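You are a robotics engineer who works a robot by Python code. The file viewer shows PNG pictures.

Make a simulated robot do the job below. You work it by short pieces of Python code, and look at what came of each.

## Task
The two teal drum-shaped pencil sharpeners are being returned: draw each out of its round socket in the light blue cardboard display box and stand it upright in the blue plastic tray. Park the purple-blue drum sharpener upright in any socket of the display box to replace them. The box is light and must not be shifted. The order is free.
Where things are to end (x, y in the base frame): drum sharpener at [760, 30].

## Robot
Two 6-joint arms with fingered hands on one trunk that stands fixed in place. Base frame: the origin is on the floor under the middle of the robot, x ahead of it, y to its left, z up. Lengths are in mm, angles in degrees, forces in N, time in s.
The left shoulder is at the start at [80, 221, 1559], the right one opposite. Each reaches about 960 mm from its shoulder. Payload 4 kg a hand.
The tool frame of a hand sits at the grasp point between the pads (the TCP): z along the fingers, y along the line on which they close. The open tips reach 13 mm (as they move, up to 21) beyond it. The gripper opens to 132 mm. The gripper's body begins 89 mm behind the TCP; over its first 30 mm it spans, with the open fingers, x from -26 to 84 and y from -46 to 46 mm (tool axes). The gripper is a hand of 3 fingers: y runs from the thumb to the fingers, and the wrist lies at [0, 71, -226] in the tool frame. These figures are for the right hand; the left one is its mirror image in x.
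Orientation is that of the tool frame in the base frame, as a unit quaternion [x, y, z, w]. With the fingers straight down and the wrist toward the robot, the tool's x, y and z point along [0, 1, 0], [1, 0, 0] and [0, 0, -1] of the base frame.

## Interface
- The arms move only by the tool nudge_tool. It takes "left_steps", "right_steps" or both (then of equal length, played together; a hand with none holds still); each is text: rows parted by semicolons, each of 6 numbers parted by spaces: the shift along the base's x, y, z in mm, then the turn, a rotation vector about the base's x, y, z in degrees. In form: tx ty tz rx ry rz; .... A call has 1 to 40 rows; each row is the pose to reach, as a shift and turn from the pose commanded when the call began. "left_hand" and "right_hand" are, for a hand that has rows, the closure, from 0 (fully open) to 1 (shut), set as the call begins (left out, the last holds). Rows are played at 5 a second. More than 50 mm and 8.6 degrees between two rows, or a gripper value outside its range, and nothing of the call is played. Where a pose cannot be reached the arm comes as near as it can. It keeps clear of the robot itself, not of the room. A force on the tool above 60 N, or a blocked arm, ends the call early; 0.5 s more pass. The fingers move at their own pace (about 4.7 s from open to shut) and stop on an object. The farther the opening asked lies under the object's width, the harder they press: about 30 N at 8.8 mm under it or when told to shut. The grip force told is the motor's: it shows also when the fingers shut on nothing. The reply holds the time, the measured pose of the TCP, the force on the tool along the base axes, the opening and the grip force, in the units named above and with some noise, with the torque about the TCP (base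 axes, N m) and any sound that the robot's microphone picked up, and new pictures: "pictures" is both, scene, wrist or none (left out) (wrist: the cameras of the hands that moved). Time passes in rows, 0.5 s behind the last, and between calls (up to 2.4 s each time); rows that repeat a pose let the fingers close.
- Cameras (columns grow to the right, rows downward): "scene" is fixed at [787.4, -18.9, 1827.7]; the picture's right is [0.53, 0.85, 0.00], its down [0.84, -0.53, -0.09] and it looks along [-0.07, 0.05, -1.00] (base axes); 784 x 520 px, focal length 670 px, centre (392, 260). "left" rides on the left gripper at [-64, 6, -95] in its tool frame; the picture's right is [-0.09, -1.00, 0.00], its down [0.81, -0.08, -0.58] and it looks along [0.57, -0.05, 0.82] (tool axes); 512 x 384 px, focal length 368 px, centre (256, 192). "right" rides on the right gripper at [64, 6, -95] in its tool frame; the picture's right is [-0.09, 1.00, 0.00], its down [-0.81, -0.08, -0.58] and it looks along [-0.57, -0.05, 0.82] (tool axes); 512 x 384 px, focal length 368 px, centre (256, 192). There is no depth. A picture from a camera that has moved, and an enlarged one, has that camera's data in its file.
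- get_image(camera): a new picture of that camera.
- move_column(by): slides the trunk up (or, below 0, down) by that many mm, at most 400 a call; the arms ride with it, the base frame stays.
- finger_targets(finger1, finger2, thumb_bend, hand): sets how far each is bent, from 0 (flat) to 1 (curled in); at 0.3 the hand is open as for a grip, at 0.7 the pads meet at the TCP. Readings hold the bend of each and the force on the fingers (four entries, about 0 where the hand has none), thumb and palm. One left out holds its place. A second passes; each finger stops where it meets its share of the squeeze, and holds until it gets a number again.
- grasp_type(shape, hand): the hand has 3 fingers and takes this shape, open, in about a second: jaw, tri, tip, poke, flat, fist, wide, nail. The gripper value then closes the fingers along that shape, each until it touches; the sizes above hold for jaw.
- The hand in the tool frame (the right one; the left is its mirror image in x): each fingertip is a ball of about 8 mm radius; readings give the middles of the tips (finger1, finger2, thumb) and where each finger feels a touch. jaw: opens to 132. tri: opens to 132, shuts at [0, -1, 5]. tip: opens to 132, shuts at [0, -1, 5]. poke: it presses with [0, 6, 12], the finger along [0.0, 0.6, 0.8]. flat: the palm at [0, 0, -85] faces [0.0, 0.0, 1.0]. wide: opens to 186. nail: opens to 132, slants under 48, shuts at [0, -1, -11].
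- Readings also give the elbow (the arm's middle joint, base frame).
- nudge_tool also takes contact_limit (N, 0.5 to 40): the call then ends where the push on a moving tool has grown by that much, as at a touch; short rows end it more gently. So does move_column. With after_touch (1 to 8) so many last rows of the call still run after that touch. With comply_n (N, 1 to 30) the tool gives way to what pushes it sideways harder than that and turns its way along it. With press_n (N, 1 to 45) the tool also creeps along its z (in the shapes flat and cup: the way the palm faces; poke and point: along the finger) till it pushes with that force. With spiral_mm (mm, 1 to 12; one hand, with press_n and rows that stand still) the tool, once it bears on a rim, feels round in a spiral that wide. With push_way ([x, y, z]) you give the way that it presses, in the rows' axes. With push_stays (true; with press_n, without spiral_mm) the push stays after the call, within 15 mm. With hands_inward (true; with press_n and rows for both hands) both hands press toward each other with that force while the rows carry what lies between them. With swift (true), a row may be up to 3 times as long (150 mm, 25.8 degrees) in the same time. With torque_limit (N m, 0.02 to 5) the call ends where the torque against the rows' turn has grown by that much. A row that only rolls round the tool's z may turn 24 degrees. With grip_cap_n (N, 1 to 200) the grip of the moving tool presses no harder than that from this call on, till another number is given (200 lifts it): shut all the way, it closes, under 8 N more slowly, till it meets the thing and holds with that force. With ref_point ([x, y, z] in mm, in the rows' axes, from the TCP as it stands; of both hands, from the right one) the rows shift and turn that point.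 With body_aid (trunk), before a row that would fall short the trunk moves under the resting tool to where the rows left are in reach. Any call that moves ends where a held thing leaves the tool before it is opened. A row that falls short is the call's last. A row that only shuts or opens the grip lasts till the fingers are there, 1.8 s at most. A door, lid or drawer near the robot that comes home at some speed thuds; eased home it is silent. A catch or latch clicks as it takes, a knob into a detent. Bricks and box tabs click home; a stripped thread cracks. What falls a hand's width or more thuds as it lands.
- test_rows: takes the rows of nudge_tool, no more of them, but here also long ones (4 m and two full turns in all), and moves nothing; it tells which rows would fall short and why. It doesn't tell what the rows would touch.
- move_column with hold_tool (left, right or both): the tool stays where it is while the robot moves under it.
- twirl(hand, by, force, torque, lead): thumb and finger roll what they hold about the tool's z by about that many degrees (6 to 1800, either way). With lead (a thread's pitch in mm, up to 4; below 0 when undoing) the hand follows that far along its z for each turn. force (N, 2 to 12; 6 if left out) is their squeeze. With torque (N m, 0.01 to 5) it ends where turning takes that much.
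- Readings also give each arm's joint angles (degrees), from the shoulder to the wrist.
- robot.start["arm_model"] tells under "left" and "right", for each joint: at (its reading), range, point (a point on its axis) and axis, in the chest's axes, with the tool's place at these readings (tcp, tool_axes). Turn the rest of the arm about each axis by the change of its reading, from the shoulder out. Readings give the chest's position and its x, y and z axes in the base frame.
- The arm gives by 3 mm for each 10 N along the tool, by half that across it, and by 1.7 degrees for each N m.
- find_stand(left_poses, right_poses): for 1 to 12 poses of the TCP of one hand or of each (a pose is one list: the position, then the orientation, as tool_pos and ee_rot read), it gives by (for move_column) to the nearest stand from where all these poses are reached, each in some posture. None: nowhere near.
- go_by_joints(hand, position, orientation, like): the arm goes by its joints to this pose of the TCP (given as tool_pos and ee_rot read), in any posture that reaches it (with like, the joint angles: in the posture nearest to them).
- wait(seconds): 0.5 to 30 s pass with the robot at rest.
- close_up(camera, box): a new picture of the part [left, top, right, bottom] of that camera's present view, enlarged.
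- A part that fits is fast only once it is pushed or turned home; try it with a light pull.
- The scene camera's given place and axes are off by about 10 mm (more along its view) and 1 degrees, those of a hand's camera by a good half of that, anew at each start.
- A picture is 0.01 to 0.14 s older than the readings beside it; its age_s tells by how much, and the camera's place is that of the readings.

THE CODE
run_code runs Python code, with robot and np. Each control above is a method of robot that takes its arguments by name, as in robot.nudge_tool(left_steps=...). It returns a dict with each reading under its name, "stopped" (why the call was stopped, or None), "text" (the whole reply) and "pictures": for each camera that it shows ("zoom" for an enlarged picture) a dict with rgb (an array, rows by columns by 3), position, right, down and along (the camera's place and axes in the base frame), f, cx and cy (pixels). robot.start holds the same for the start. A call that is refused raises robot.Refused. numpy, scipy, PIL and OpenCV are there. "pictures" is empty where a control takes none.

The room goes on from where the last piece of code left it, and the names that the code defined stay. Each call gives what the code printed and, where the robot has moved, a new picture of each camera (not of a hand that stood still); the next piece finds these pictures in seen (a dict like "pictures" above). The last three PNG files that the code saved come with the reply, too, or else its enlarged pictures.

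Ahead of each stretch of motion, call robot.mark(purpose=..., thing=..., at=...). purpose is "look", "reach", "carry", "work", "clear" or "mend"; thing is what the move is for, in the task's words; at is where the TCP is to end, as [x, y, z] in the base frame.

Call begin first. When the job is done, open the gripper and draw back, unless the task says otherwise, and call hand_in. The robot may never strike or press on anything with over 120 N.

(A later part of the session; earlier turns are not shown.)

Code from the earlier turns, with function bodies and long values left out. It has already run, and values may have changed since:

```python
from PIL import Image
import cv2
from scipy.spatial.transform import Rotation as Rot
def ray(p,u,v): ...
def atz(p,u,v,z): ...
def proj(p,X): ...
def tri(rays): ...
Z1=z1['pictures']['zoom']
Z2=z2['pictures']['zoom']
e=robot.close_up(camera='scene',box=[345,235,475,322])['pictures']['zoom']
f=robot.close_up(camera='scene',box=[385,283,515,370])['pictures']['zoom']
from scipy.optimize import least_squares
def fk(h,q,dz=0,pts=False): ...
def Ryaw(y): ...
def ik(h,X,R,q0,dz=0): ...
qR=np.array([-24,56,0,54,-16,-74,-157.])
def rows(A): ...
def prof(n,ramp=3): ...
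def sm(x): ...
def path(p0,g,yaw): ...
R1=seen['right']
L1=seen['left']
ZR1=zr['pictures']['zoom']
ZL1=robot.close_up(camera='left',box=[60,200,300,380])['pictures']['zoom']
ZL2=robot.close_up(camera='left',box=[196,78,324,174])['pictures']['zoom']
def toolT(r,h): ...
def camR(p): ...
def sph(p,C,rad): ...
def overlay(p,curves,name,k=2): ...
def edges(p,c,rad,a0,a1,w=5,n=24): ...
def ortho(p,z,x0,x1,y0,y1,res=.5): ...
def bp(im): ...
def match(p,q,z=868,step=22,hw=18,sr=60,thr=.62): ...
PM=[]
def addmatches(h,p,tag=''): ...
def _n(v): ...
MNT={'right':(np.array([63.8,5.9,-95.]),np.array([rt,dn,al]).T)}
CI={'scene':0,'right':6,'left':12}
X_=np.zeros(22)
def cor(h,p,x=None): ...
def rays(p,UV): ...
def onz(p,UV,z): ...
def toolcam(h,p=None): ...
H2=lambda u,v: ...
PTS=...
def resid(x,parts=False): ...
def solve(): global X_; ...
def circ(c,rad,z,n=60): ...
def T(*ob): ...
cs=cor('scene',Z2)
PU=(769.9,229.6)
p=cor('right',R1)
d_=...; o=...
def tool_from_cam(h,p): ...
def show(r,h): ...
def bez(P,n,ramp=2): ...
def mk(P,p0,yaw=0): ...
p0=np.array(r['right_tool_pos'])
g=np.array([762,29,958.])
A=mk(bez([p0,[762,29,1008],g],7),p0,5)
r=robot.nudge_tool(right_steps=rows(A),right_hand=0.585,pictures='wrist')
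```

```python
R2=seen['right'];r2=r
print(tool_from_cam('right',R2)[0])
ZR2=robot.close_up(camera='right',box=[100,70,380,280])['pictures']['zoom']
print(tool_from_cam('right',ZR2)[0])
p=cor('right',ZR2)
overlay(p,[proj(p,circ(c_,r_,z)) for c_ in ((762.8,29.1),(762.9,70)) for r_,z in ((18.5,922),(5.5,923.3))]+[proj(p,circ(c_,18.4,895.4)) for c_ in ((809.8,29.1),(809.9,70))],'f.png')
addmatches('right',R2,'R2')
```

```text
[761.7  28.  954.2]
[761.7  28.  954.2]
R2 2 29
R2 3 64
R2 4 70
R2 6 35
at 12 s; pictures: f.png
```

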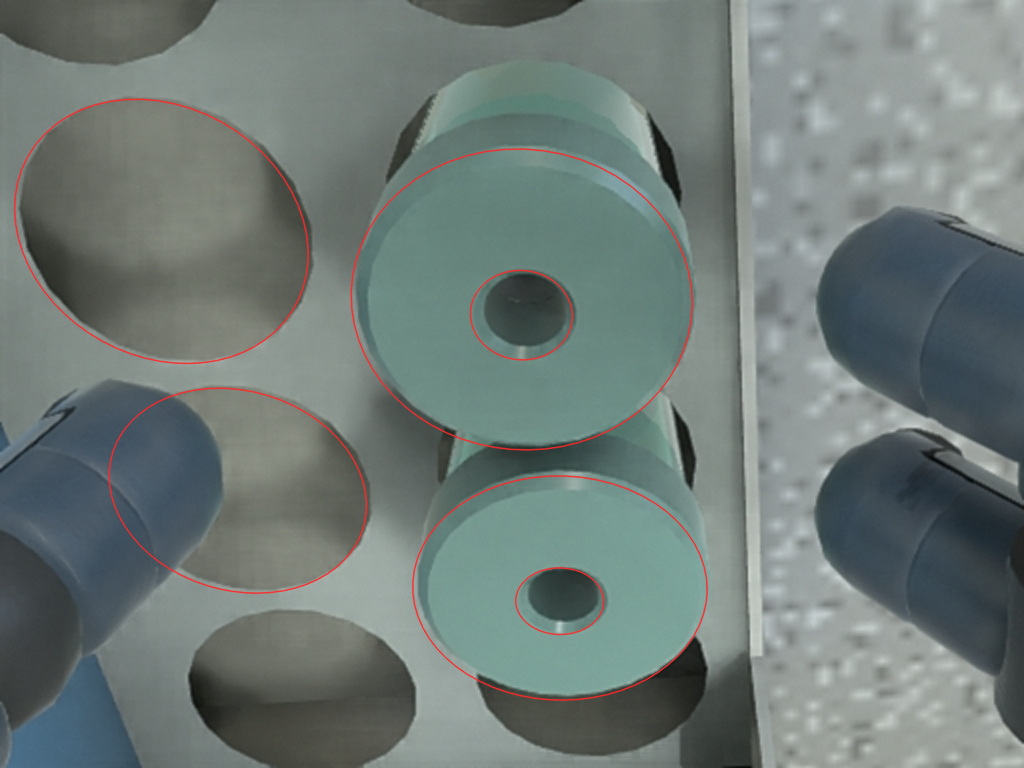

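```python
PTS['tealR'].append(('right',ZR2,H2(526,313)));PTS['tealL'].append(('right',ZR2,H2(564,599)))
solve()
p0=tool_from_cam('right',R2)[0];g=np.array([762.5,28.9,921.5])
A=mk(bez([p0,[g[0],g[1],940],g],4),p0)
r=robot.nudge_tool(right_steps=rows(A),pictures='wrist');show(r,'right')
```

```text
[ 13.07   4.97   3.63   0.77  -0.06  -0.58   4.86  -3.31  -4.1    0.82
  -0.4   -0.23  -0.35  -1.84  -5.06  -0.34   0.2   -0.71 867.8    8.36
   0.27   1.77]
sd [1.31 2.04 2.46 0.12 0.08 0.01 0.15 1.42 2.01 0.02 0.03 0.02 0.26 1.42
 2.01 0.06 0.06 0.03 2.46 0.25 0.25 2.45]
[0.72, 0.66, 0.64, 0.74]
tealR [763.02  29.63 920.99] [0.62 1.03 0.39 0.08]
tealL [763.    70.53 921.17] [0.38 0.68 0.35 0.04]
s6 [809.85  29.44 893.34] [0.7  0.81 0.18]
s7 [809.87  70.32 893.25] [0.57 0.72 0.22]
cornerR [736.49 -36.21 921.36] [0.2  0.63 0.43]
purple [769.8  229.51 917.77] [0.08 0.08]
pap1 [692.59 395.19 868.18] [0.05 0.05]
pap2 [687.67 493.42 869.05] [0.3 0.3]
screw [ 718.79 -444.89  870.33] [0.1 0.1]
t 13.5 stopped None pos [763.3  28.7 924. ] z-axis*1000 [    2.8    -0.  -1000. ] yaw 179.8
F [-0.1, 0.2, -0.1] w 54.4 gf 0.1 [0.0, 0.0, 0.1, 0.1, 0.0, 0.0] [[11.7, 35.3, 4.7], [-12.4, 34.8, 5.1], [0.8, -37.8, 4.3]] [-22.3, 51.0, 0.0, 51.9, -15.6, -65.7, -155.9] [5.8, 0.3, 1319.0]
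by cam [762.7  28.8 923.4]
at 14 s; pictures: scene, right
```

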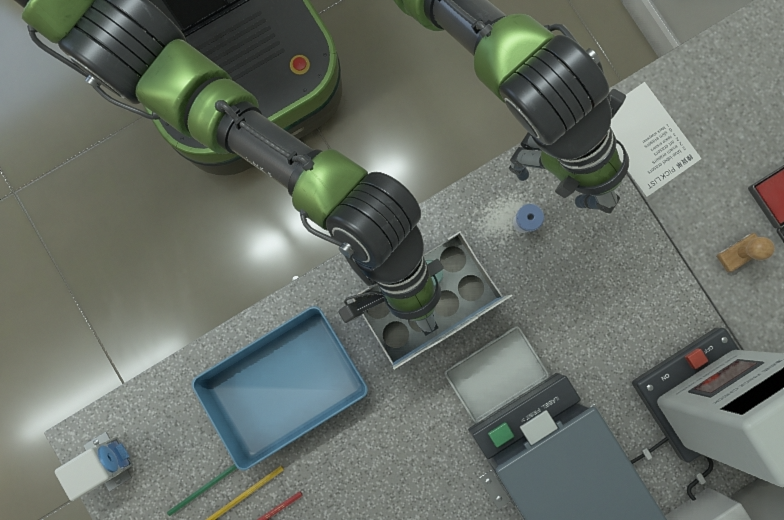

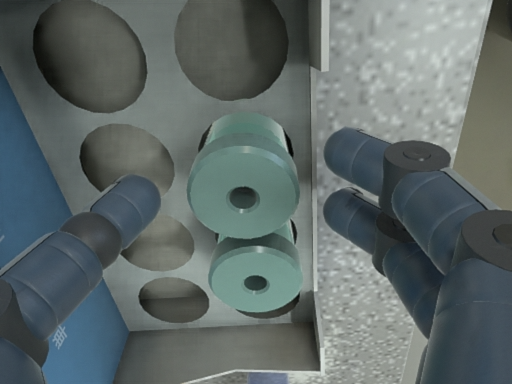

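```python
R3=seen['right'];r3=r
ZR3=robot.close_up(camera='right',box=[100,110,380,320])['pictures']['zoom']
addmatches('right',R3,'R3')
VK={}
def key(h,p): return (h,)+tuple(np.round(p['position'],1))
def cor(h,p,x=None):
    x=X_ if x is None else x
    e_=x[CI[h]:CI[h]+6].copy();k=VK.get(key(h,p))
    if k is not None and k+6<=len(x): e_+=x[k:k+6]
    R=camR(p);R2_=R@Rot.from_rotvec(np.radians(e_[3:])).as_matrix()
    q=dict(p);q.update(position=p['position']+R@e_[:3],right=R2_[:,0],down=R2_[:,1],along=R2_[:,2]);return q
resid0=resid
def resid1(x):
    v=x[22:].reshape(-1,6)/[.5,.5,.5,.12,.12,.12]
    return np.r_[resid0(x),v.ravel(),x[21]/.2]
def solve():
    global X_
    for h,p,*_ in PM:
        if key(h,p) not in VK: VK[key(h,p)]=len(X_);X_=np.r_[X_,np.zeros(6)]
    s=least_squares(resid1,X_,loss='soft_l1',max_nfev=40);X_=s.x
    with np.printoptions(precision=2):
        print(X_[:22]);print(X_[22:].reshape(-1,6));print([round(float(np.std(p)),2) for p in resid0(X_,True)])
        for n,ob in PTS.items():
            X,er=tri([ray(cor(h,p),*uv) for h,p,uv in ob]);print(n,X,np.array(er))
solve()
p=cor('right',ZR3);c0=T(*PTS['tealR'])[0];c1=T(*PTS['tealL'])[0]
overlay(p,[proj(p,circ(c_,r_,c_[2]+z)) for c_ in (c0,c1) for r_,z in ((18.5,-1.3),(5.5,0))],'g.png')
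def in_tool(h,p,X):
    q=cor(h,p);tc=cor(h,toolcam(h))
    return tc['position']+camR(tc)@camR(q).T@(X-q['position'])
print('top in tool',in_tool('right',R3,c0))
```

```text
R3 2 22
R3 3 43
R3 4 13
[  1.58  -0.24  -0.28   0.46   0.61  -0.48   5.36  -3.57  -5.54   0.46
  -0.52  -0.14  -0.38  -0.04  -8.03  -0.29   0.38  -0.41 870.54   8.37
   0.54   0.01]
[[ 0.09  0.3   1.13 -0.01 -0.01 -0.03]
 [ 0.9   0.05  0.25  0.1  -0.05  0.12]
 [-0.47  0.27 -0.21 -0.05 -0.04 -0.17]
 [-0.25  0.2  -0.21 -0.   -0.01 -0.19]
 [ 0.13 -0.01 -0.04 -0.05 -0.08  0.03]
 [-0.36  0.15  0.48 -0.06  0.04  0.04]]
[0.25, 0.5, 0.21, 0.65]
tealR [762.74  29.   923.37] [0.23 0.36 0.09 0.09]
tealL [762.86  69.94 923.55] [0.06 0.13 0.06 0.05]
s6 [809.78  28.93 895.63] [0.07 0.08 0.02]
s7 [809.93  69.89 895.6 ] [0.06 0.1  0.08]
cornerR [736.02 -36.81 923.76] [0.31 0.15 0.22]
purple [770.03 229.57 920.55] [0.13 0.13]
pap1 [693.26 396.64 870.36] [0.01 0.01]
pap2 [688.46 495.72 871.11] [0.17 0.17]
screw [ 717.67 -444.07  873.39] [0.02 0.02]
top in tool [ 0.2  0.2 -0.2]
at 14 s; pictures: g.png
```

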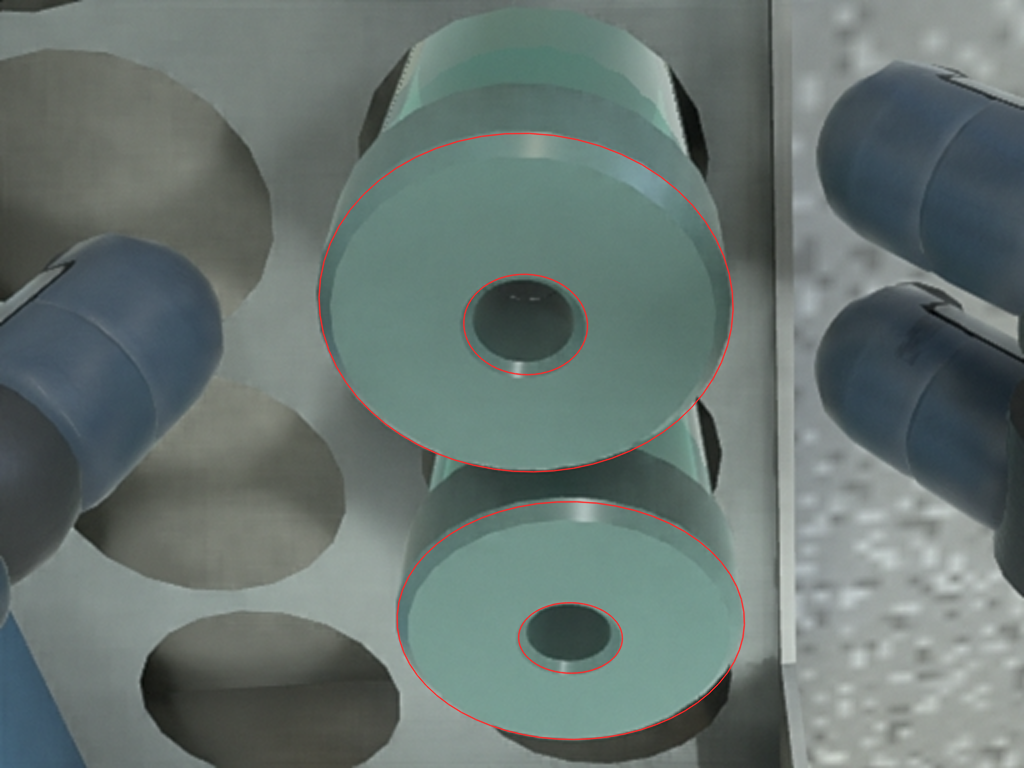

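```python
r=robot.nudge_tool(right_steps=rows([[0,0,-2,0,0,0]]*4),right_hand=1.0,grip_cap_n=12,pictures='wrist');show(r,'right');print(r['text'])
```

```text
t 14.9 stopped None pos [763.7  28.6 920. ] z-axis*1000 [    2.8    -0.  -1000. ] yaw 179.8
F [0.1, -0.3, 0.4] w 28.9 gf 7.8 [0.9, 1.1, 0.0, 0.0, 1.9, 0.0] [[11.5, 21.8, 4.9], [-10.8, 22.8, 5.9], [-0.2, -25.3, 4.3]] [-22.3, 50.9, 0.0, 51.8, -15.6, -65.4, -155.8] [5.6, 0.3, 1319.0]
by cam [762.5  29.4 920.1]
time_s: 14.9
left_tool_pos: [752.3, 256.0, 1007.1]
left_ee_rot: [0.844, -0.536, -0.001, 0.001]
left_force: [0.3, 0.1, 0.0]
left_mean force: [-0.07, 0.14, 0.03]
left_ft_torque: [-0.02, 0.0, 0.02]
left_grip_width: 62.8
left_finger_force: 0.0
left_shape: jaw
left_bend: [0.51, 0.51, 0.51]
left_finger forces: [0.1, 0.0, 0.1, 0.0, 0.0, 0.0]
left_fingertips: [[-11.8, 39.5, 5.2], [12.1, 38.5, 5.2], [-0.3, -39.6, 4.4]]
left_joint angles: [0.4, 45.8, 0.0, 76.8, -15.7, -85.3, -159.2]
left_elbow: [376.1, 225.2, 1083.2]
right_tool_pos: [763.7, 28.6, 920.0]
right_ee_rot: [-0.706, 0.708, -0.001, 0.001]
right_force: [0.1, -0.3, 0.4]
right_mean force: [-0.33, 0.33, -0.2]
right_ft_torque: [0.01, 0.01, 0.01]
right_grip_width: 28.9
right_finger_force: 7.8
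right_shape: jaw
right_bend: [0.61, 0.6, 0.61]
right_finger forces: [0.9, 1.1, 0.0, 0.0, 1.9, 0.0]
right_fingertips: [[11.5, 21.8, 4.9], [-10.8, 22.8, 5.9], [-0.2, -25.3, 4.3]]
right_touch: [[8.7, 16.6, 5.1], [-9.0, 17.7, 5.9], [-1.5, -16.7, 3.6]]
right_joint angles: [-22.3, 50.9, 0.0, 51.8, -15.6, -65.4, -155.8]
right_elbow: [372.6, -101.0, 1112.4]
right joints allow a turn about the tool's z of: [40.0, -10.0]
trunk travel left (down, up): [-571.0, 269.0]
chest position: [5.6, 0.3, 1319.0]
chest axes: [[1.0, 0.0, -0.0039], [0.0, 1.0, -0.0007], [0.0039, 0.0007, 1.0]]
at 15 s; pictures: scene, right
```

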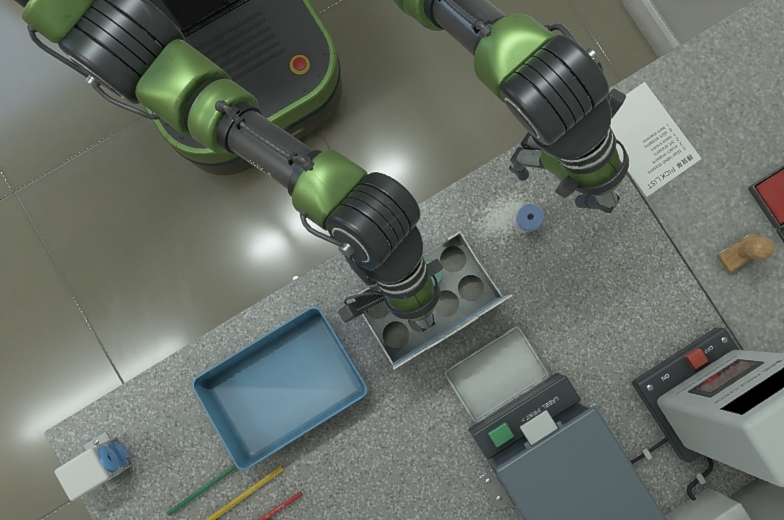

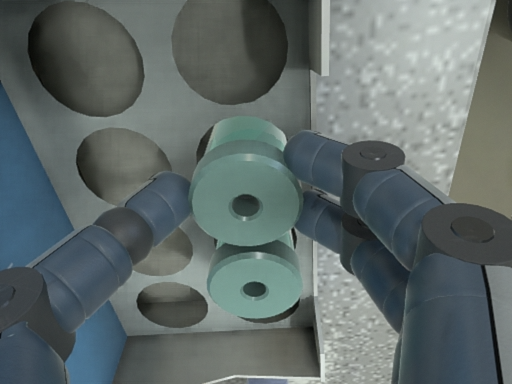

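```python
R4=seen['right'];r4=r
ZR4=robot.close_up(camera='right',box=[100,100,380,310])['pictures']['zoom']
p=cor('right',ZR4);print(tool_from_cam('right',ZR4)[0])
overlay(p,[proj(p,circ(c_,r_,c_[2]+z)) for c_ in (c0,c1) for r_,z in ((18.5,-1.3),(5.5,0))]+[proj(p,circ(c0,18.4,895.6))],'h.png')
for yw in (160,165,170):
  for X in ([785,-215,1000],[785,-215,920],[785,-150,1000]):
    print(yw,X,ik('right',np.array(X),Ryaw(yw),qR,-240)[0])
```

```text
[762.6  29.4 920. ]
160 [785, -215, 1000] [  -2.7   50.7    0.    65.1  -14.7  -78.4 -159.2]
160 [785, -215, 920] [  -2.7   46.8    0.    58.9  -15.4  -68.7 -156.5]
160 [785, -150, 1000] [  -8.5   51.9    0.    62.8  -18.2  -78.8 -153.8]
165 [785, -215, 1000] [  -2.2   50.3    0.    65.8  -11.2  -77.7 -164.3]
165 [785, -215, 920] [  -2.2   46.3    0.    59.7  -11.8  -67.8 -162.1]
165 [785, -150, 1000] [  -8.    51.4    0.    63.8  -14.9  -77.9 -158.8]
170 [785, -215, 1000] [  -1.6   50.1    0.    66.4   -7.6  -77.1 -169.3]
170 [785, -215, 920] [  -1.6   46.     0.    60.3   -8.1  -67.1 -167.9]
170 [785, -150, 1000] [  -7.5   51.     0.    64.5  -11.4  -77.1 -163.9]
at 15 s; pictures: h.png
```

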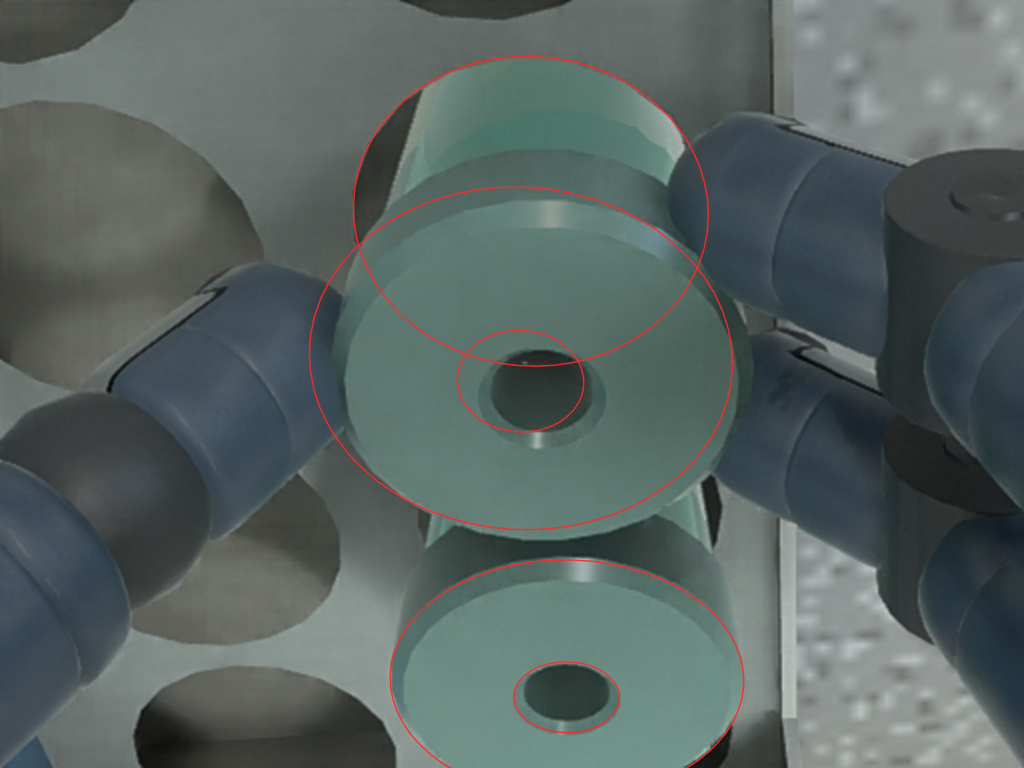

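```python
def curve(segs):
    out=[]
    for P in segs:
        P=np.array(P,float);ts=np.linspace(0,1,100);Q=np.repeat(P[None],100,0)
        while Q.shape[1]>1: Q=Q[:,:-1]*(1-ts)[:,None,None]+Q[:,1:]*ts[:,None,None]
        out.append(Q[:,0])
    return np.concatenate(out)
def along(Q,steps):
    L=np.r_[0,np.cumsum(np.linalg.norm(np.diff(Q,axis=0),axis=1))]
    s=np.cumsum(steps)/np.sum(steps)*L[-1]
    return np.c_[[np.interp(s,L,Q[:,k]) for k in range(3)]].T
p0=np.array([762.8,29.2,920.3])
a1=p0+[1,-.7,38];top1=np.array([768,-25,1000.]);top2=np.array([783,-160,1000.]);g=np.array([787,-212,938.])
Q=curve([[p0,a1],[a1,[a1[0],a1[1],1000],top1],[top1,top2],[top2,[g[0],g[1],1000],g]])
P=along(Q,[4,8,11,14,18,23,28,32,34,34,34,32,28,24,18,12,6])
A=np.c_[P-p0,np.zeros((len(P),2)),-20*sm((p0[1]-P[:,1])/(p0[1]-g[1]))]
print(np.c_[P,A[:,5]])
t_=robot.test_rows(right_steps=rows(A))['text'];print(t_)
assert t_.startswith('every row')
robot.mark(purpose='carry',thing='first teal drum sharpener',at=[787,-212,920])
r=robot.nudge_tool(right_steps=rows(A),pictures='wrist');show(r,'right')
```

```text
[[ 762.9   29.1  924.1   -0. ]
 [ 763.1   29.   931.8   -0. ]
 [ 763.4   28.8  942.3   -0. ]
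 [ 763.7   28.5  955.7   -0. ]
 [ 764.    26.6  972.7   -0. ]
 [ 764.9   14.1  990.3   -0.2]
 [ 766.9  -10.8  999.1   -1.5]
 [ 769.8  -41.2 1000.    -4.1]
 [ 773.4  -73.5 1000.    -7.8]
 [ 777.  -105.8 1000.   -11.8]
 [ 780.6 -138.2 1000.   -15.5]
 [ 783.7 -168.6  999.5  -18.3]
 [ 785.6 -193.2  990.1  -19.7]
 [ 786.6 -206.5  971.8  -20. ]
 [ 786.9 -210.8  955.2  -20. ]
 [ 787.  -211.9  943.7  -20. ]
 [ 787.  -212.   938.   -20. ]]
every row is in reach
right fingertips at the last pose, as now bent (base frame): [[763.0, -216.0, 934.0], [770.0, -193.0, 934.0], [809.0, -220.0, 935.0]]
t 19.7 stopped None pos [ 788.1 -212.3  940.5] z-axis*1000 [    1.1    -1.6 -1000. ] yaw 160.0
F [-0.3, -0.2, 0.1] w 29.2 gf 8.7 [3.8, 4.2, 0.1, 0.1, 7.9, 0.0] [[11.5, 21.8, 4.9], [-12.1, 22.3, 5.0], [0.4, -22.8, 4.7]] [-2.9, 47.3, 0.0, 61.5, -15.4, -71.5, -157.1] [5.9, -0.6, 1319.0]
by cam [ 786.9 -212.3  937.5]
at 20 s; pictures: scene, right
```

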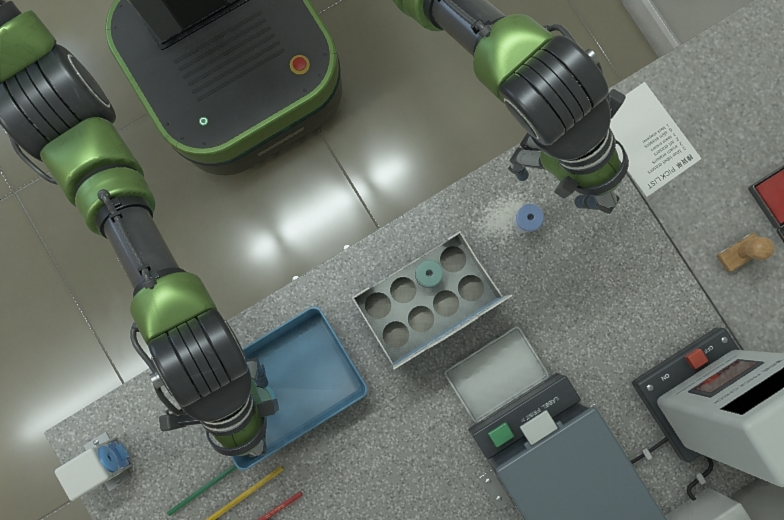

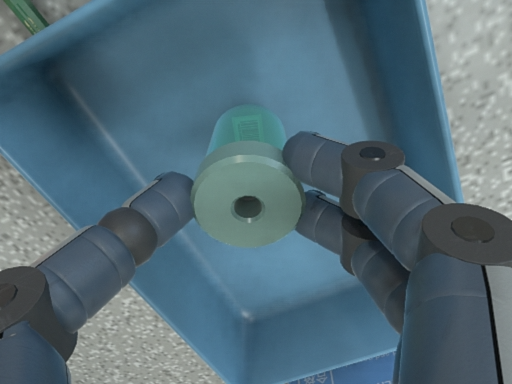

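```python
R5=seen['right'];r5=r
ZR5=robot.close_up(camera='right',box=[140,90,360,255])['pictures']['zoom']
def cyl_circ(top,ax,rad,dep,n=72):
    ax=_n(ax);u=_n(np.cross([0,1,0],ax));v=np.cross(ax,u);th=np.linspace(0,2*np.pi,n)
    return np.array(top)+dep*ax+rad*(np.outer(np.cos(th),u)+np.outer(np.sin(th),v))
tc=cor('right',toolcam('right',ZR5))
top=onz(cor('right',toolcam('right')),[(248,209)],-3.4)[0];print(top)
overlay(ZR5,[proj(tc,cyl_circ(top,[0,0,1],r_,d_)) for r_,d_ in ((5.5,0),(18.5,1.5),(18.5,11.3),(15,50))],'i.png')
print('tray floor corner',T(('right',R5,(247,316)),('right',R1,H2(143,152))))
```

```text
[-1.5  1.5 -3.4]
tray floor corner (array([847.5, -91. , 881. ]), [np.float64(0.07903359977445645), np.float64(0.0790335997746048)])
at 20 s; pictures: i.png
```

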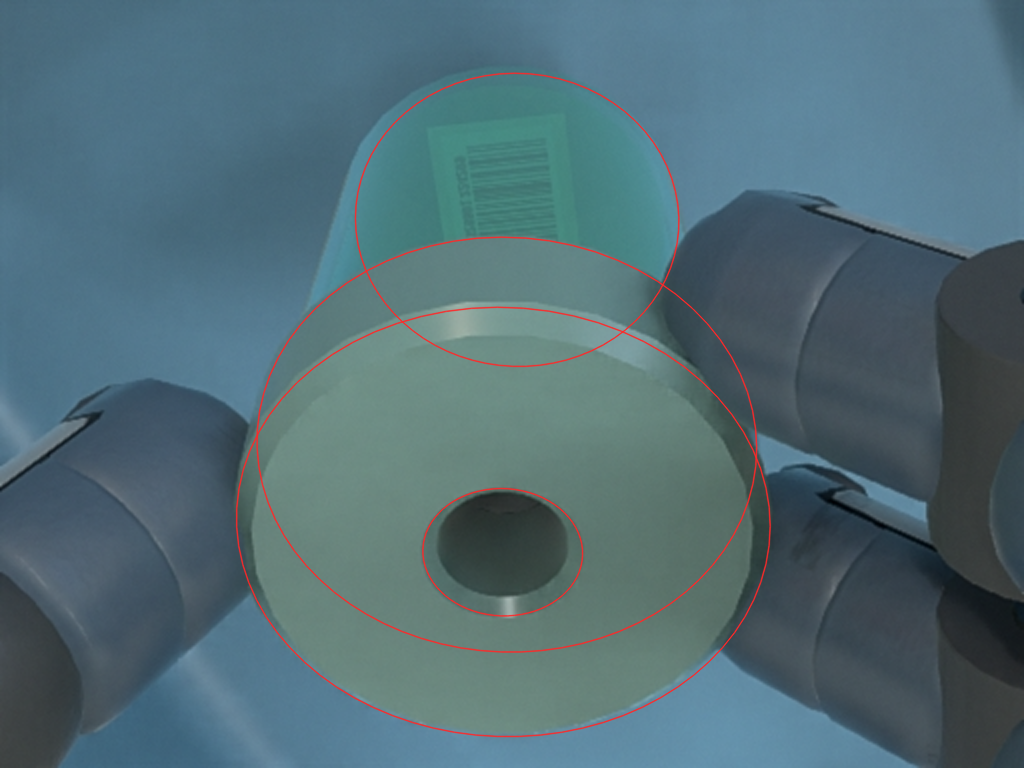

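```python
dz=-np.cumsum([5,5,4,2.5,1.5,1.5,1.5,1.5,1.5])
r=robot.nudge_tool(right_steps=rows([[0,0,z,0,0,0] for z in dz]),contact_limit=2.5,pictures='wrist');show(r,'right');print(r['text'][:400])
```

```text
t 21.3 stopped stopped in row 6 (right hand): the force on the tool changed by as much as was asked; the commanded pose now lies on the row's line, as far along as the tool got pos [ 786.6 -211.7  924.4] z-axis*1000 [    1.1    -1.6 -1000. ] yaw 160.0
F [-0.7, 1.4, 0.7] w 30.1 gf 9.2 [4.6, 5.1, 0.0, 0.0, 9.0, 0.0] [[11.2, 21.0, 5.3], [-12.1, 22.3, 5.0], [0.4, -22.8, 4.7]] [-2.9, 46.7, 0.0, 60.5, -15.5, -69.8, -156.6] [5.9, -0.5, 1319.0]
by cam [ 787.4 -212.1  924.4]
time_s: 21.3
left_tool_pos: [753.5, 254.8, 1007.6]
left_ee_rot: [0.844, -0.536, -0.001, 0.0]
left_force: [-0.6, 1.1, 0.9]
left_ft_torque: [-0.01, 0.0, 0.0]
left_grip_width: 62.8
left_finger_force: 0.1
left_shape: jaw
left_bend: [0.51, 0.51, 0.51]
left_finger forces: [0.1, 0.1, 0.0, 0.0, 0.0, 0.1]
left_fingertips: [[-11.8, 39.5, 5.2], [12.1, 38.5, 5.2], [-0.3, -39.6, 4.4]]
left_joint angles: [0.4,
at 21 s; pictures: scene, right
```

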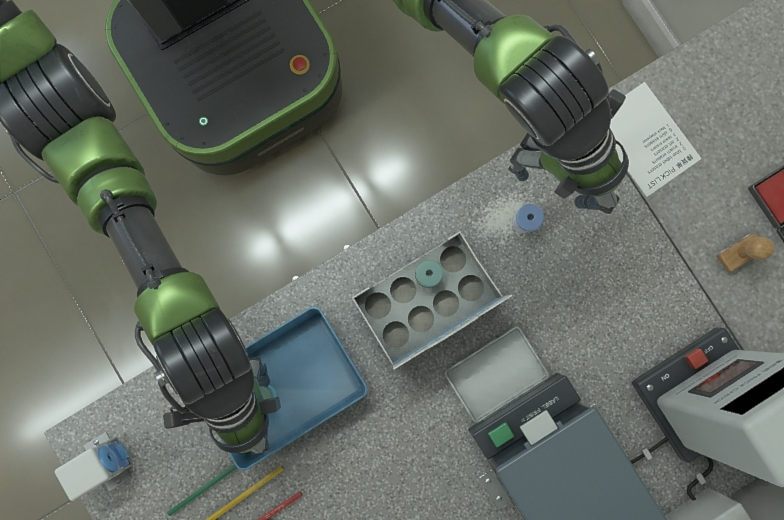

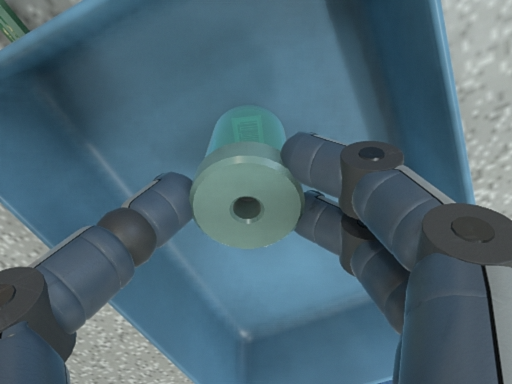

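```python
R6=seen['right'];r6=r
print(r['text'])
ZR6=robot.close_up(camera='right',box=[140,90,360,255])['pictures']['zoom']
overlay(ZR6,[proj(tc,cyl_circ(top,[0,0,1],r_,d_)) for r_,d_ in ((5.5,0),(18.5,1.5),(18.5,11.3),(15,50))],'j.png')
def shift(A,B,u,v,hw=22,sr=10):
    a_=A['rgb'].astype(np.float32).mean(2);b_=B['rgb'].astype(np.float32).mean(2)
    C=cv2.matchTemplate(b_[v-hw-sr:v+hw+sr+1,u-hw-sr:u+hw+sr+1],a_[v-hw:v+hw+1,u-hw:u+hw+1],cv2.TM_CCOEFF_NORMED);_,m,_,(jj,ii)=cv2.minMaxLoc(C)
    if not(0<ii<2*sr and 0<jj<2*sr): return np.array([jj-sr,ii-sr,m])
    di=.5*(C[ii-1,jj]-C[ii+1,jj])/(C[ii-1,jj]-2*m+C[ii+1,jj]);dj=.5*(C[ii,jj-1]-C[ii,jj+1])/(C[ii,jj-1]-2*m+C[ii,jj+1])
    return np.array([jj-sr+dj,ii-sr+di,m])
for n,uv in dict(hole=(251,275),label=(250,80),thumb=(60,205),f1=(400,110),f2=(410,250)).items(): print(n,shift(ZR5,ZR6,*uv))
```

```text
time_s: 21.3
left_tool_pos: [753.5, 254.8, 1007.6]
left_ee_rot: [0.844, -0.536, -0.001, 0.0]
left_force: [-0.6, 1.1, 0.9]
left_ft_torque: [-0.01, 0.0, 0.0]
left_grip_width: 62.8
left_finger_force: 0.1
left_shape: jaw
left_bend: [0.51, 0.51, 0.51]
left_finger forces: [0.1, 0.1, 0.0, 0.0, 0.0, 0.1]
left_fingertips: [[-11.8, 39.5, 5.2], [12.1, 38.5, 5.2], [-0.3, -39.6, 4.4]]
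left_joint angles: [0.4, 45.8, 0.0, 76.7, -15.7, -85.3, -159.2]
left_elbow: [376.1, 225.2, 1083.2]
right_tool_pos: [786.6, -211.7, 924.4]
right_ee_rot: [-0.574, 0.819, -0.001, 0.0]
right_force: [-0.7, 1.4, 0.7]
right_ft_torque: [0.06, 0.0, 0.03]
right_grip_width: 30.1
right_finger_force: 9.2
right_shape: jaw
right_bend: [0.62, 0.61, 0.61]
right_finger forces: [4.6, 5.1, 0.0, 0.0, 9.0, 0.0]
right_fingertips: [[11.2, 21.0, 5.3], [-12.1, 22.3, 5.0], [0.4, -22.8, 4.7]]
right_touch: [[9.1, 16.4, 5.8], [-9.2, 17.0, 5.3], [-1.9, -17.0, 3.5]]
right_joint angles: [-2.9, 46.7, 0.0, 60.5, -15.5, -69.8, -156.6]
right_elbow: [377.3, -204.8, 1085.5]
right joints allow a turn about the tool's z of: [60.0, -10.0]
trunk travel left (down, up): [-571.0, 269.0]
chest position: [5.9, -0.5, 1319.0]
chest axes: [[1.0, 0.0, -0.0041], [0.0, 1.0, -0.0001], [0.0041, 0.0001, 1.0]]
stopped in row 6 (right hand): the force on the tool changed by as much as was asked; the commanded pose now lies on the row's line, as far along as the tool got
hole [-2.3  2.2  1. ]
label [-0.6  2.   1. ]
thumb [-1.7  1.   1. ]
f1 [-4.4  1.2  1. ]
f2 [-2.7  0.9  1. ]
at 21 s; pictures: j.png
```

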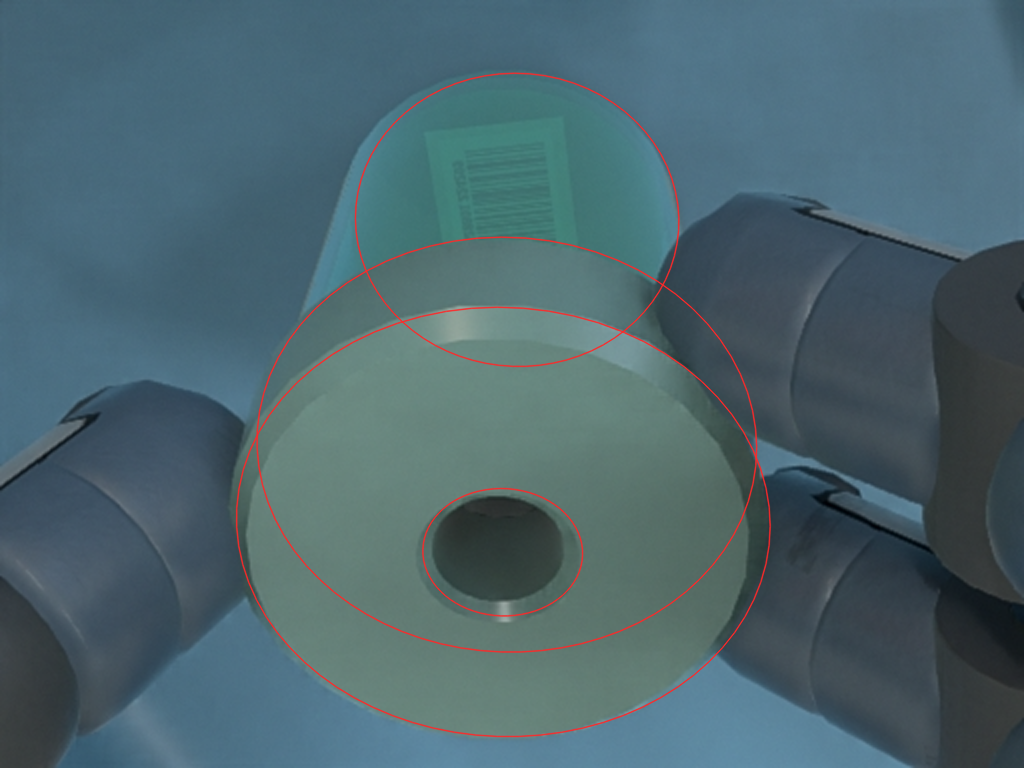

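```python
r=robot.nudge_tool(right_steps=rows([[0,0,z,0,0,0] for z in (-1.5,-2.5)]),pictures='wrist');show(r,'right')
ZR7=robot.close_up(camera='right',box=[140,90,360,255])['pictures']['zoom']
for n,uv in dict(hole=(251,275),label=(250,80),thumb=(60,205),f1=(400,110),f2=(410,250)).items(): print(n,shift(ZR6,ZR7,*uv))
```

```text
t 22.3 stopped None pos [ 786.7 -211.4  924. ] z-axis*1000 [    3.9    -2.1 -1000. ] yaw 160.0
F [-1.3, 0.2, 3.5] w 29.6 gf 12.0 [5.6, 6.2, 0.1, 0.0, 10.7, 0.1] [[11.3, 22.7, 5.7], [-12.1, 22.3, 5.0], [0.6, -22.5, 3.8]] [-3.0, 46.7, 0.0, 60.2, -15.6, -69.5, -156.5] [6.1, 1.3, 1319.1]
by cam [ 787.6 -211.9  923.9]
hole [1.8 1.1 1. ]
label [-0.1  0.   1. ]
thumb [ 3.1 -0.8  1. ]
f1 [0.4 0.  1. ]
f2 [0.6 0.1 1. ]
at 22 s; pictures: scene, 070_zoom.png
```

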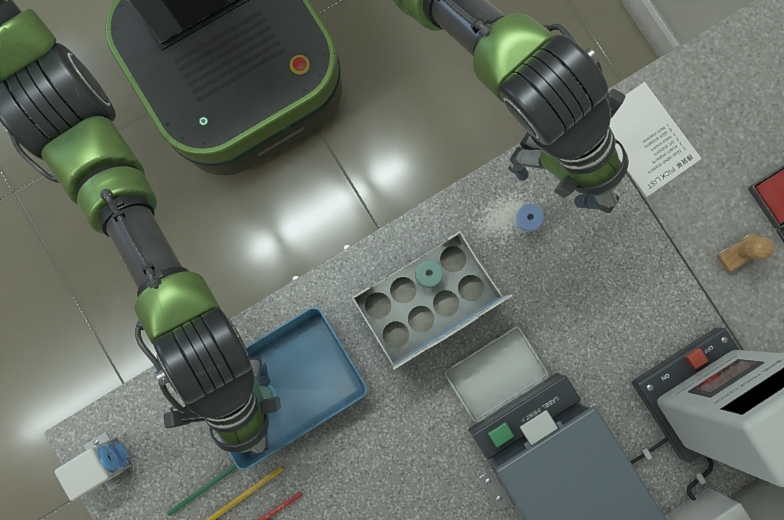

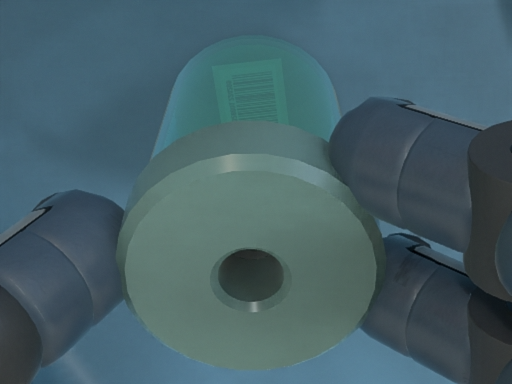

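```python
p0=np.array([787.3,-212,922.3]);g=np.array([764,69.5,921.5])
a1=p0+[0,0,22];top1=np.array([784,-165,985.]);top2=np.array([765,20,985.]);a2=g+[0,0,22]
Q=curve([[p0,a1],[a1,[a1[0],a1[1],985],top1],[top1,top2],[top2,[g[0],g[1],985],a2],[a2,g]])
P=along(Q,[7,14,21,28,33,36,38,38,36,32,27,21,16,12,8,4])
A=np.c_[P-p0,np.zeros((len(P),2)),20*sm((p0[1]-P[:,1])/(p0[1]-g[1]))]
t_=robot.test_rows(right_steps=rows(A))['text'];print(t_)
assert t_.startswith('every row')
robot.mark(purpose='clear',thing='first teal drum sharpener',at=[787,-212,924])
r=robot.nudge_tool(right_steps='0 0 0 0 0 0',right_hand=0.585);show(r,'right')
assert r['right_grip_width']>46
robot.mark(purpose='reach',thing='second teal drum sharpener',at=[764,69.5,921])
r=robot.nudge_tool(right_steps=rows(A),pictures='wrist');show(r,'right')
```

```text
every row is in reach
right fingertips at the last pose, as now bent (base frame): [[742.0, 57.0, 916.0], [741.0, 81.0, 916.0], [786.0, 69.0, 917.0]]
t 23.9 stopped None pos [ 786.7 -211.6  924. ] z-axis*1000 [    1.1    -1.6 -1000. ] yaw 160.0
F [0.3, 0.1, 0.4] w 53.7 gf 0.0 [0.0, 0.0, 0.0, 0.0, 0.1, 0.0] [[12.8, 35.4, 4.8], [-11.6, 35.2, 5.4], [0.5, -36.2, 4.2]] [-3.0, 46.7, 0.0, 60.4, -15.6, -69.7, -156.6] [5.6, 0.4, 1318.5]
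t 28.1 stopped None pos [764.1  69.7 923.6] z-axis*1000 [    0.     0. -1000.] yaw 179.8
F [0.1, 1.1, 0.5] w 54.2 gf 0.1 [0.0, 0.1, 0.1, 0.1, 0.0, 0.0] [[12.8, 35.4, 4.8], [-11.6, 35.2, 5.4], [0.5, -36.2, 4.2]] [-25.4, 55.8, 0.0, 42.5, -18.3, -62.2, -151.0] [5.2, 1.3, 1319.4]
by cam [764.7  68.9 921.4]
at 28 s; pictures: scene, right
```

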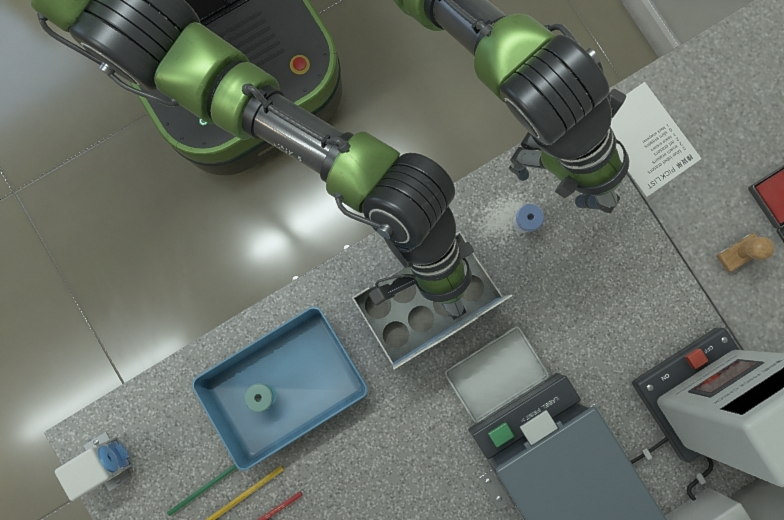

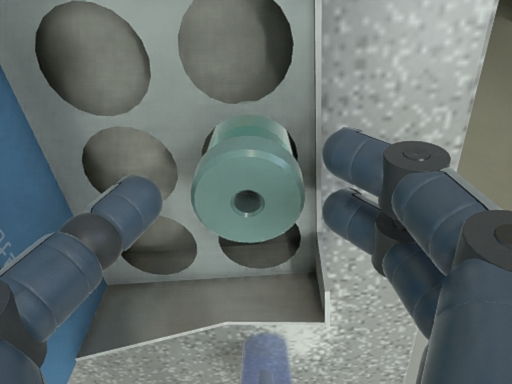

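```python
p0=np.array([764.5,69.2,921.4])
a1=p0+[0,0,38];top1=np.array([768,10,1000.]);top2=np.array([783,-100,1000.]);g=np.array([787,-148,924.3]);a2=g+[0,0,18]
Q=curve([[p0,a1],[a1,[a1[0],a1[1],1000],top1],[top1,top2],[top2,[g[0],g[1],1000],a2],[a2,g]])
P=along(Q,[4,8,11,14,18,23,28,32,33,32,29,25,21,17,13,9,6,3.5,2,1.5])
A=np.c_[P-p0,np.zeros((len(P),2)),-15*sm((p0[1]-P[:,1])/(p0[1]-g[1]))]
t_=robot.test_rows(right_steps=rows(A))['text'];print(t_)
assert t_.startswith('every row')
r=robot.nudge_tool(right_steps='0 0 0 0 0 0',right_hand=1.0,grip_cap_n=12,pictures='wrist');show(r,'right')
Image.fromarray(r['pictures']['right']['rgb']).save('k.png')
ff=r['right_finger forces']
assert 26<r['right_grip_width']<34 and min(ff[0],ff[1],ff[4])>.5 and np.linalg.norm(r['right_force'][:2])<2.5
robot.mark(purpose='carry',thing='second teal drum sharpener',at=[787,-148,925])
r=robot.nudge_tool(right_steps=rows(A),pictures='wrist');show(r,'right')
```

```text
every row is in reach
right fingertips at the last pose, as now bent (base frame): [[750.0, -150.0, 919.0], [756.0, -127.0, 919.0], [822.0, -157.0, 920.0]]
t 30.0 stopped None pos [763.6  69.5 923.1] z-axis*1000 [   -1.4    -1.4 -1000. ] yaw 179.8
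F [0.1, -0.9, -0.9] w 30.9 gf 8.6 [2.5, 3.6, 0.1, 0.1, 6.4, 0.0] [[11.8, 20.8, 4.9], [-12.3, 22.5, 4.8], [-0.3, -24.1, 2.6]] [-25.4, 55.7, 0.0, 42.6, -18.3, -62.2, -151.1] [5.2, 1.3, 1319.4]
by cam [764.2  68.7 920.9]
t 34.2 stopped None pos [ 786.5 -149.9  924.8] z-axis*1000 [    2.8    -0.4 -1000. ] yaw 164.9
F [-0.4, 0.6, 2.0] w 30.9 gf 9.3 [3.2, 4.0, 0.0, 0.0, 7.3, 0.0] [[12.2, 21.0, 4.4], [-12.3, 22.5, 4.8], [-0.3, -24.1, 2.6]] [-8.1, 47.3, 0.0, 59.3, -15.7, -69.4, -156.3] [5.9, 0.0, 1319.2]
by cam [ 786.1 -148.2  924.6]
at 34 s; pictures: scene, right, k.png
```

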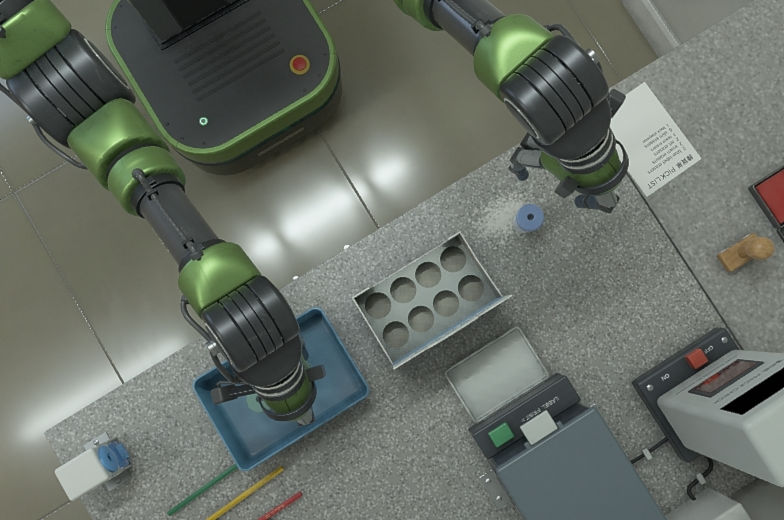

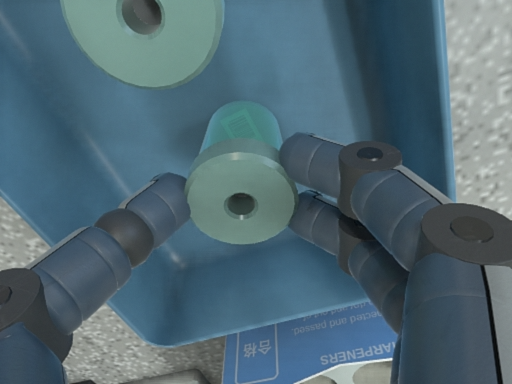

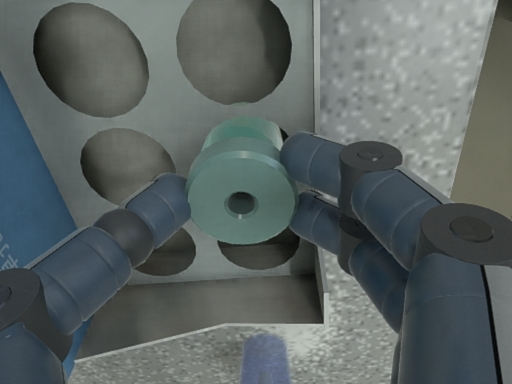

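```python
def boxcheck():
    z=robot.close_up(camera='scene',box=[340,190,560,380])['pictures']['zoom']
    with np.printoptions(precision=2):
        for n,uv in dict(c1=(128,297),c2=(419,117),h1=(545,292),h2=(241,482)).items(): print('box shift px (0.5 mm each)',n,shift(Z1,z,*uv,hw=16))
    return z
boxcheck()
p0=np.array([787,-148,924.3]);g=np.array([690,-235,1020.]);a1=p0+[0,0,28]
P=along(curve([[p0,a1],[a1,[a1[0],a1[1],1015],g]]),[7,14,21,27,30,30,27,21,14,7])
A=np.c_[P-p0,np.zeros((len(P),2)),-15*sm((p0[1]-P[:,1])/(p0[1]-g[1]))]
l0=np.array([752.8,255.3,1007.3]);lg=np.array([770.3,229.6,920.]);a2=lg+[0,0,22]
PL=along(curve([[l0,[lg[0],lg[1],985],a2],[a2,lg]]),[4,8,12,14,14,13,11,9,6,3])
B=np.c_[PL-l0,np.zeros((len(PL),2)),-5*prof(len(PL))]
t_=robot.test_rows(right_steps=rows(A),left_steps=rows(B))['text'];print(t_)
assert t_.startswith('every row')
robot.mark(purpose='clear',thing='second teal drum sharpener',at=[787,-148,925])
r=robot.nudge_tool(right_steps='0 0 0 0 0 0',right_hand=0.585);show(r,'right')
assert r['right_grip_width']>46
robot.mark(purpose='reach',thing='purple-blue drum sharpener',at=[770,230,919])
r=robot.nudge_tool(right_steps=rows(A),left_steps=rows(B),left_hand=0.585,pictures='wrist');show(r,'right');show(r,'left')
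```

```text
box shift px (0.5 mm each) c1 [ 0.03 -0.    1.  ]
box shift px (0.5 mm each) c2 [ 0.01 -0.    1.  ]
box shift px (0.5 mm each) h1 [ 0.02 -0.01  1.  ]
box shift px (0.5 mm each) h2 [-0.01 -0.    0.99]
every row is in reach
left fingertips at the last pose, as now bent (base frame): [[729.0, 228.0, 915.0], [738.0, 205.0, 915.0], [808.0, 243.0, 916.0]]
right fingertips at the last pose, as now bent (base frame): [[666.0, -235.0, 1016.0], [677.0, -214.0, 1015.0], [711.0, -247.0, 1017.0]]
t 36.2 stopped None pos [ 786.8 -147.9  924.6] z-axis*1000 [   -0.4    -2.8 -1000. ] yaw 164.9
F [0.1, -0.2, 0.2] w 54.3 gf 0.0 [0.0, 0.0, 0.0, 0.1, 0.1, 0.0] [[11.5, 34.4, 5.4], [-11.7, 35.3, 4.3], [0.2, -35.8, 3.7]] [-8.2, 47.3, 0.0, 59.1, -15.8, -69.3, -156.1] [6.2, -0.1, 1319.1]
t 39.2 stopped None pos [ 688.9 -234.6 1018.9] z-axis*1000 [   -0.7    -2.7 -1000. ] yaw 149.9
F [0.4, 0.3, 0.7] w 54.3 gf 0.1 [0.0, 0.0, 0.0, 0.1, 0.1, 0.0] [[11.5, 34.4, 5.4], [-11.7, 35.3, 4.3], [0.2, -35.8, 3.7]] [-2.3, 38.4, 0.0, 93.3, -20.3, -95.8, -156.4] [5.9, -0.4, 1319.1]
by cam [ 688.  -234.9 1018.1]
t 39.2 stopped None pos [770.4 229.6 919.6] z-axis*1000 [   -8.4    -1.5 -1000. ] yaw -159.6
F [-0.3, -0.5, 0.6] w 54.3 gf 0.1 [0.1, 0.0, 0.1, 0.0, 0.0, 0.0] [[-12.5, 34.9, 5.3], [11.8, 34.6, 4.9], [0.6, -35.9, 4.5]] [-1.5, 43.3, 0.0, 66.0, -14.5, -72.0, -158.4] [5.9, -0.4, 1319.1]
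by cam [769.3 229.3 920.6]
at 39 s; pictures: scene, right, left, 080_zoom.png
```

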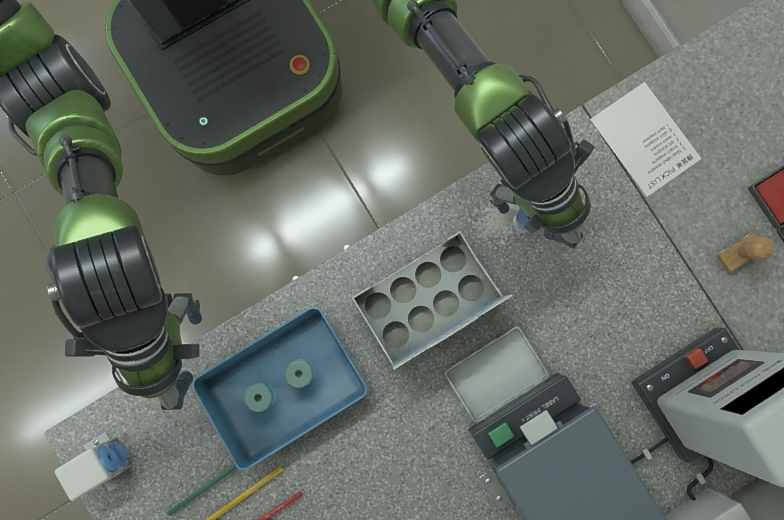

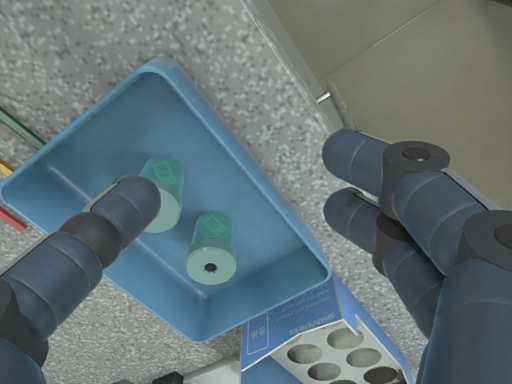

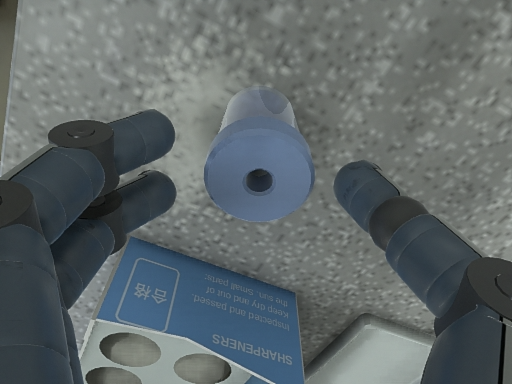

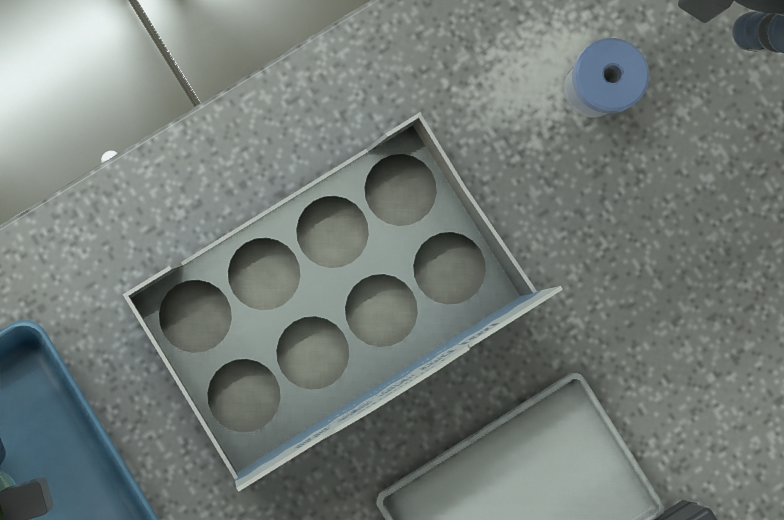

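```python
L2=seen['left'];print(tool_from_cam('left',L2)[0],tool_from_cam('left',L2)[1][:,2]*1000)
ZL3=robot.close_up(camera='left',box=[150,70,370,235])['pictures']['zoom']
pu=T(*PTS['purple'])[0]
print('top in tool',in_tool('left',L2,pu))
p=cor('left',ZL3)
overlay(p,[proj(p,circ(pu,r_,pu[2]-d_)) for r_,d_ in ((5.5,0),(18.5,1.5),(18.5,11.3),(15,50))],'l.png')
```

```text
[769.3 229.3 920.6] [   -5.4    -1.3 -1000. ]
top in tool [ 0.  -0.8  0.1]
at 39 s; pictures: l.png
```

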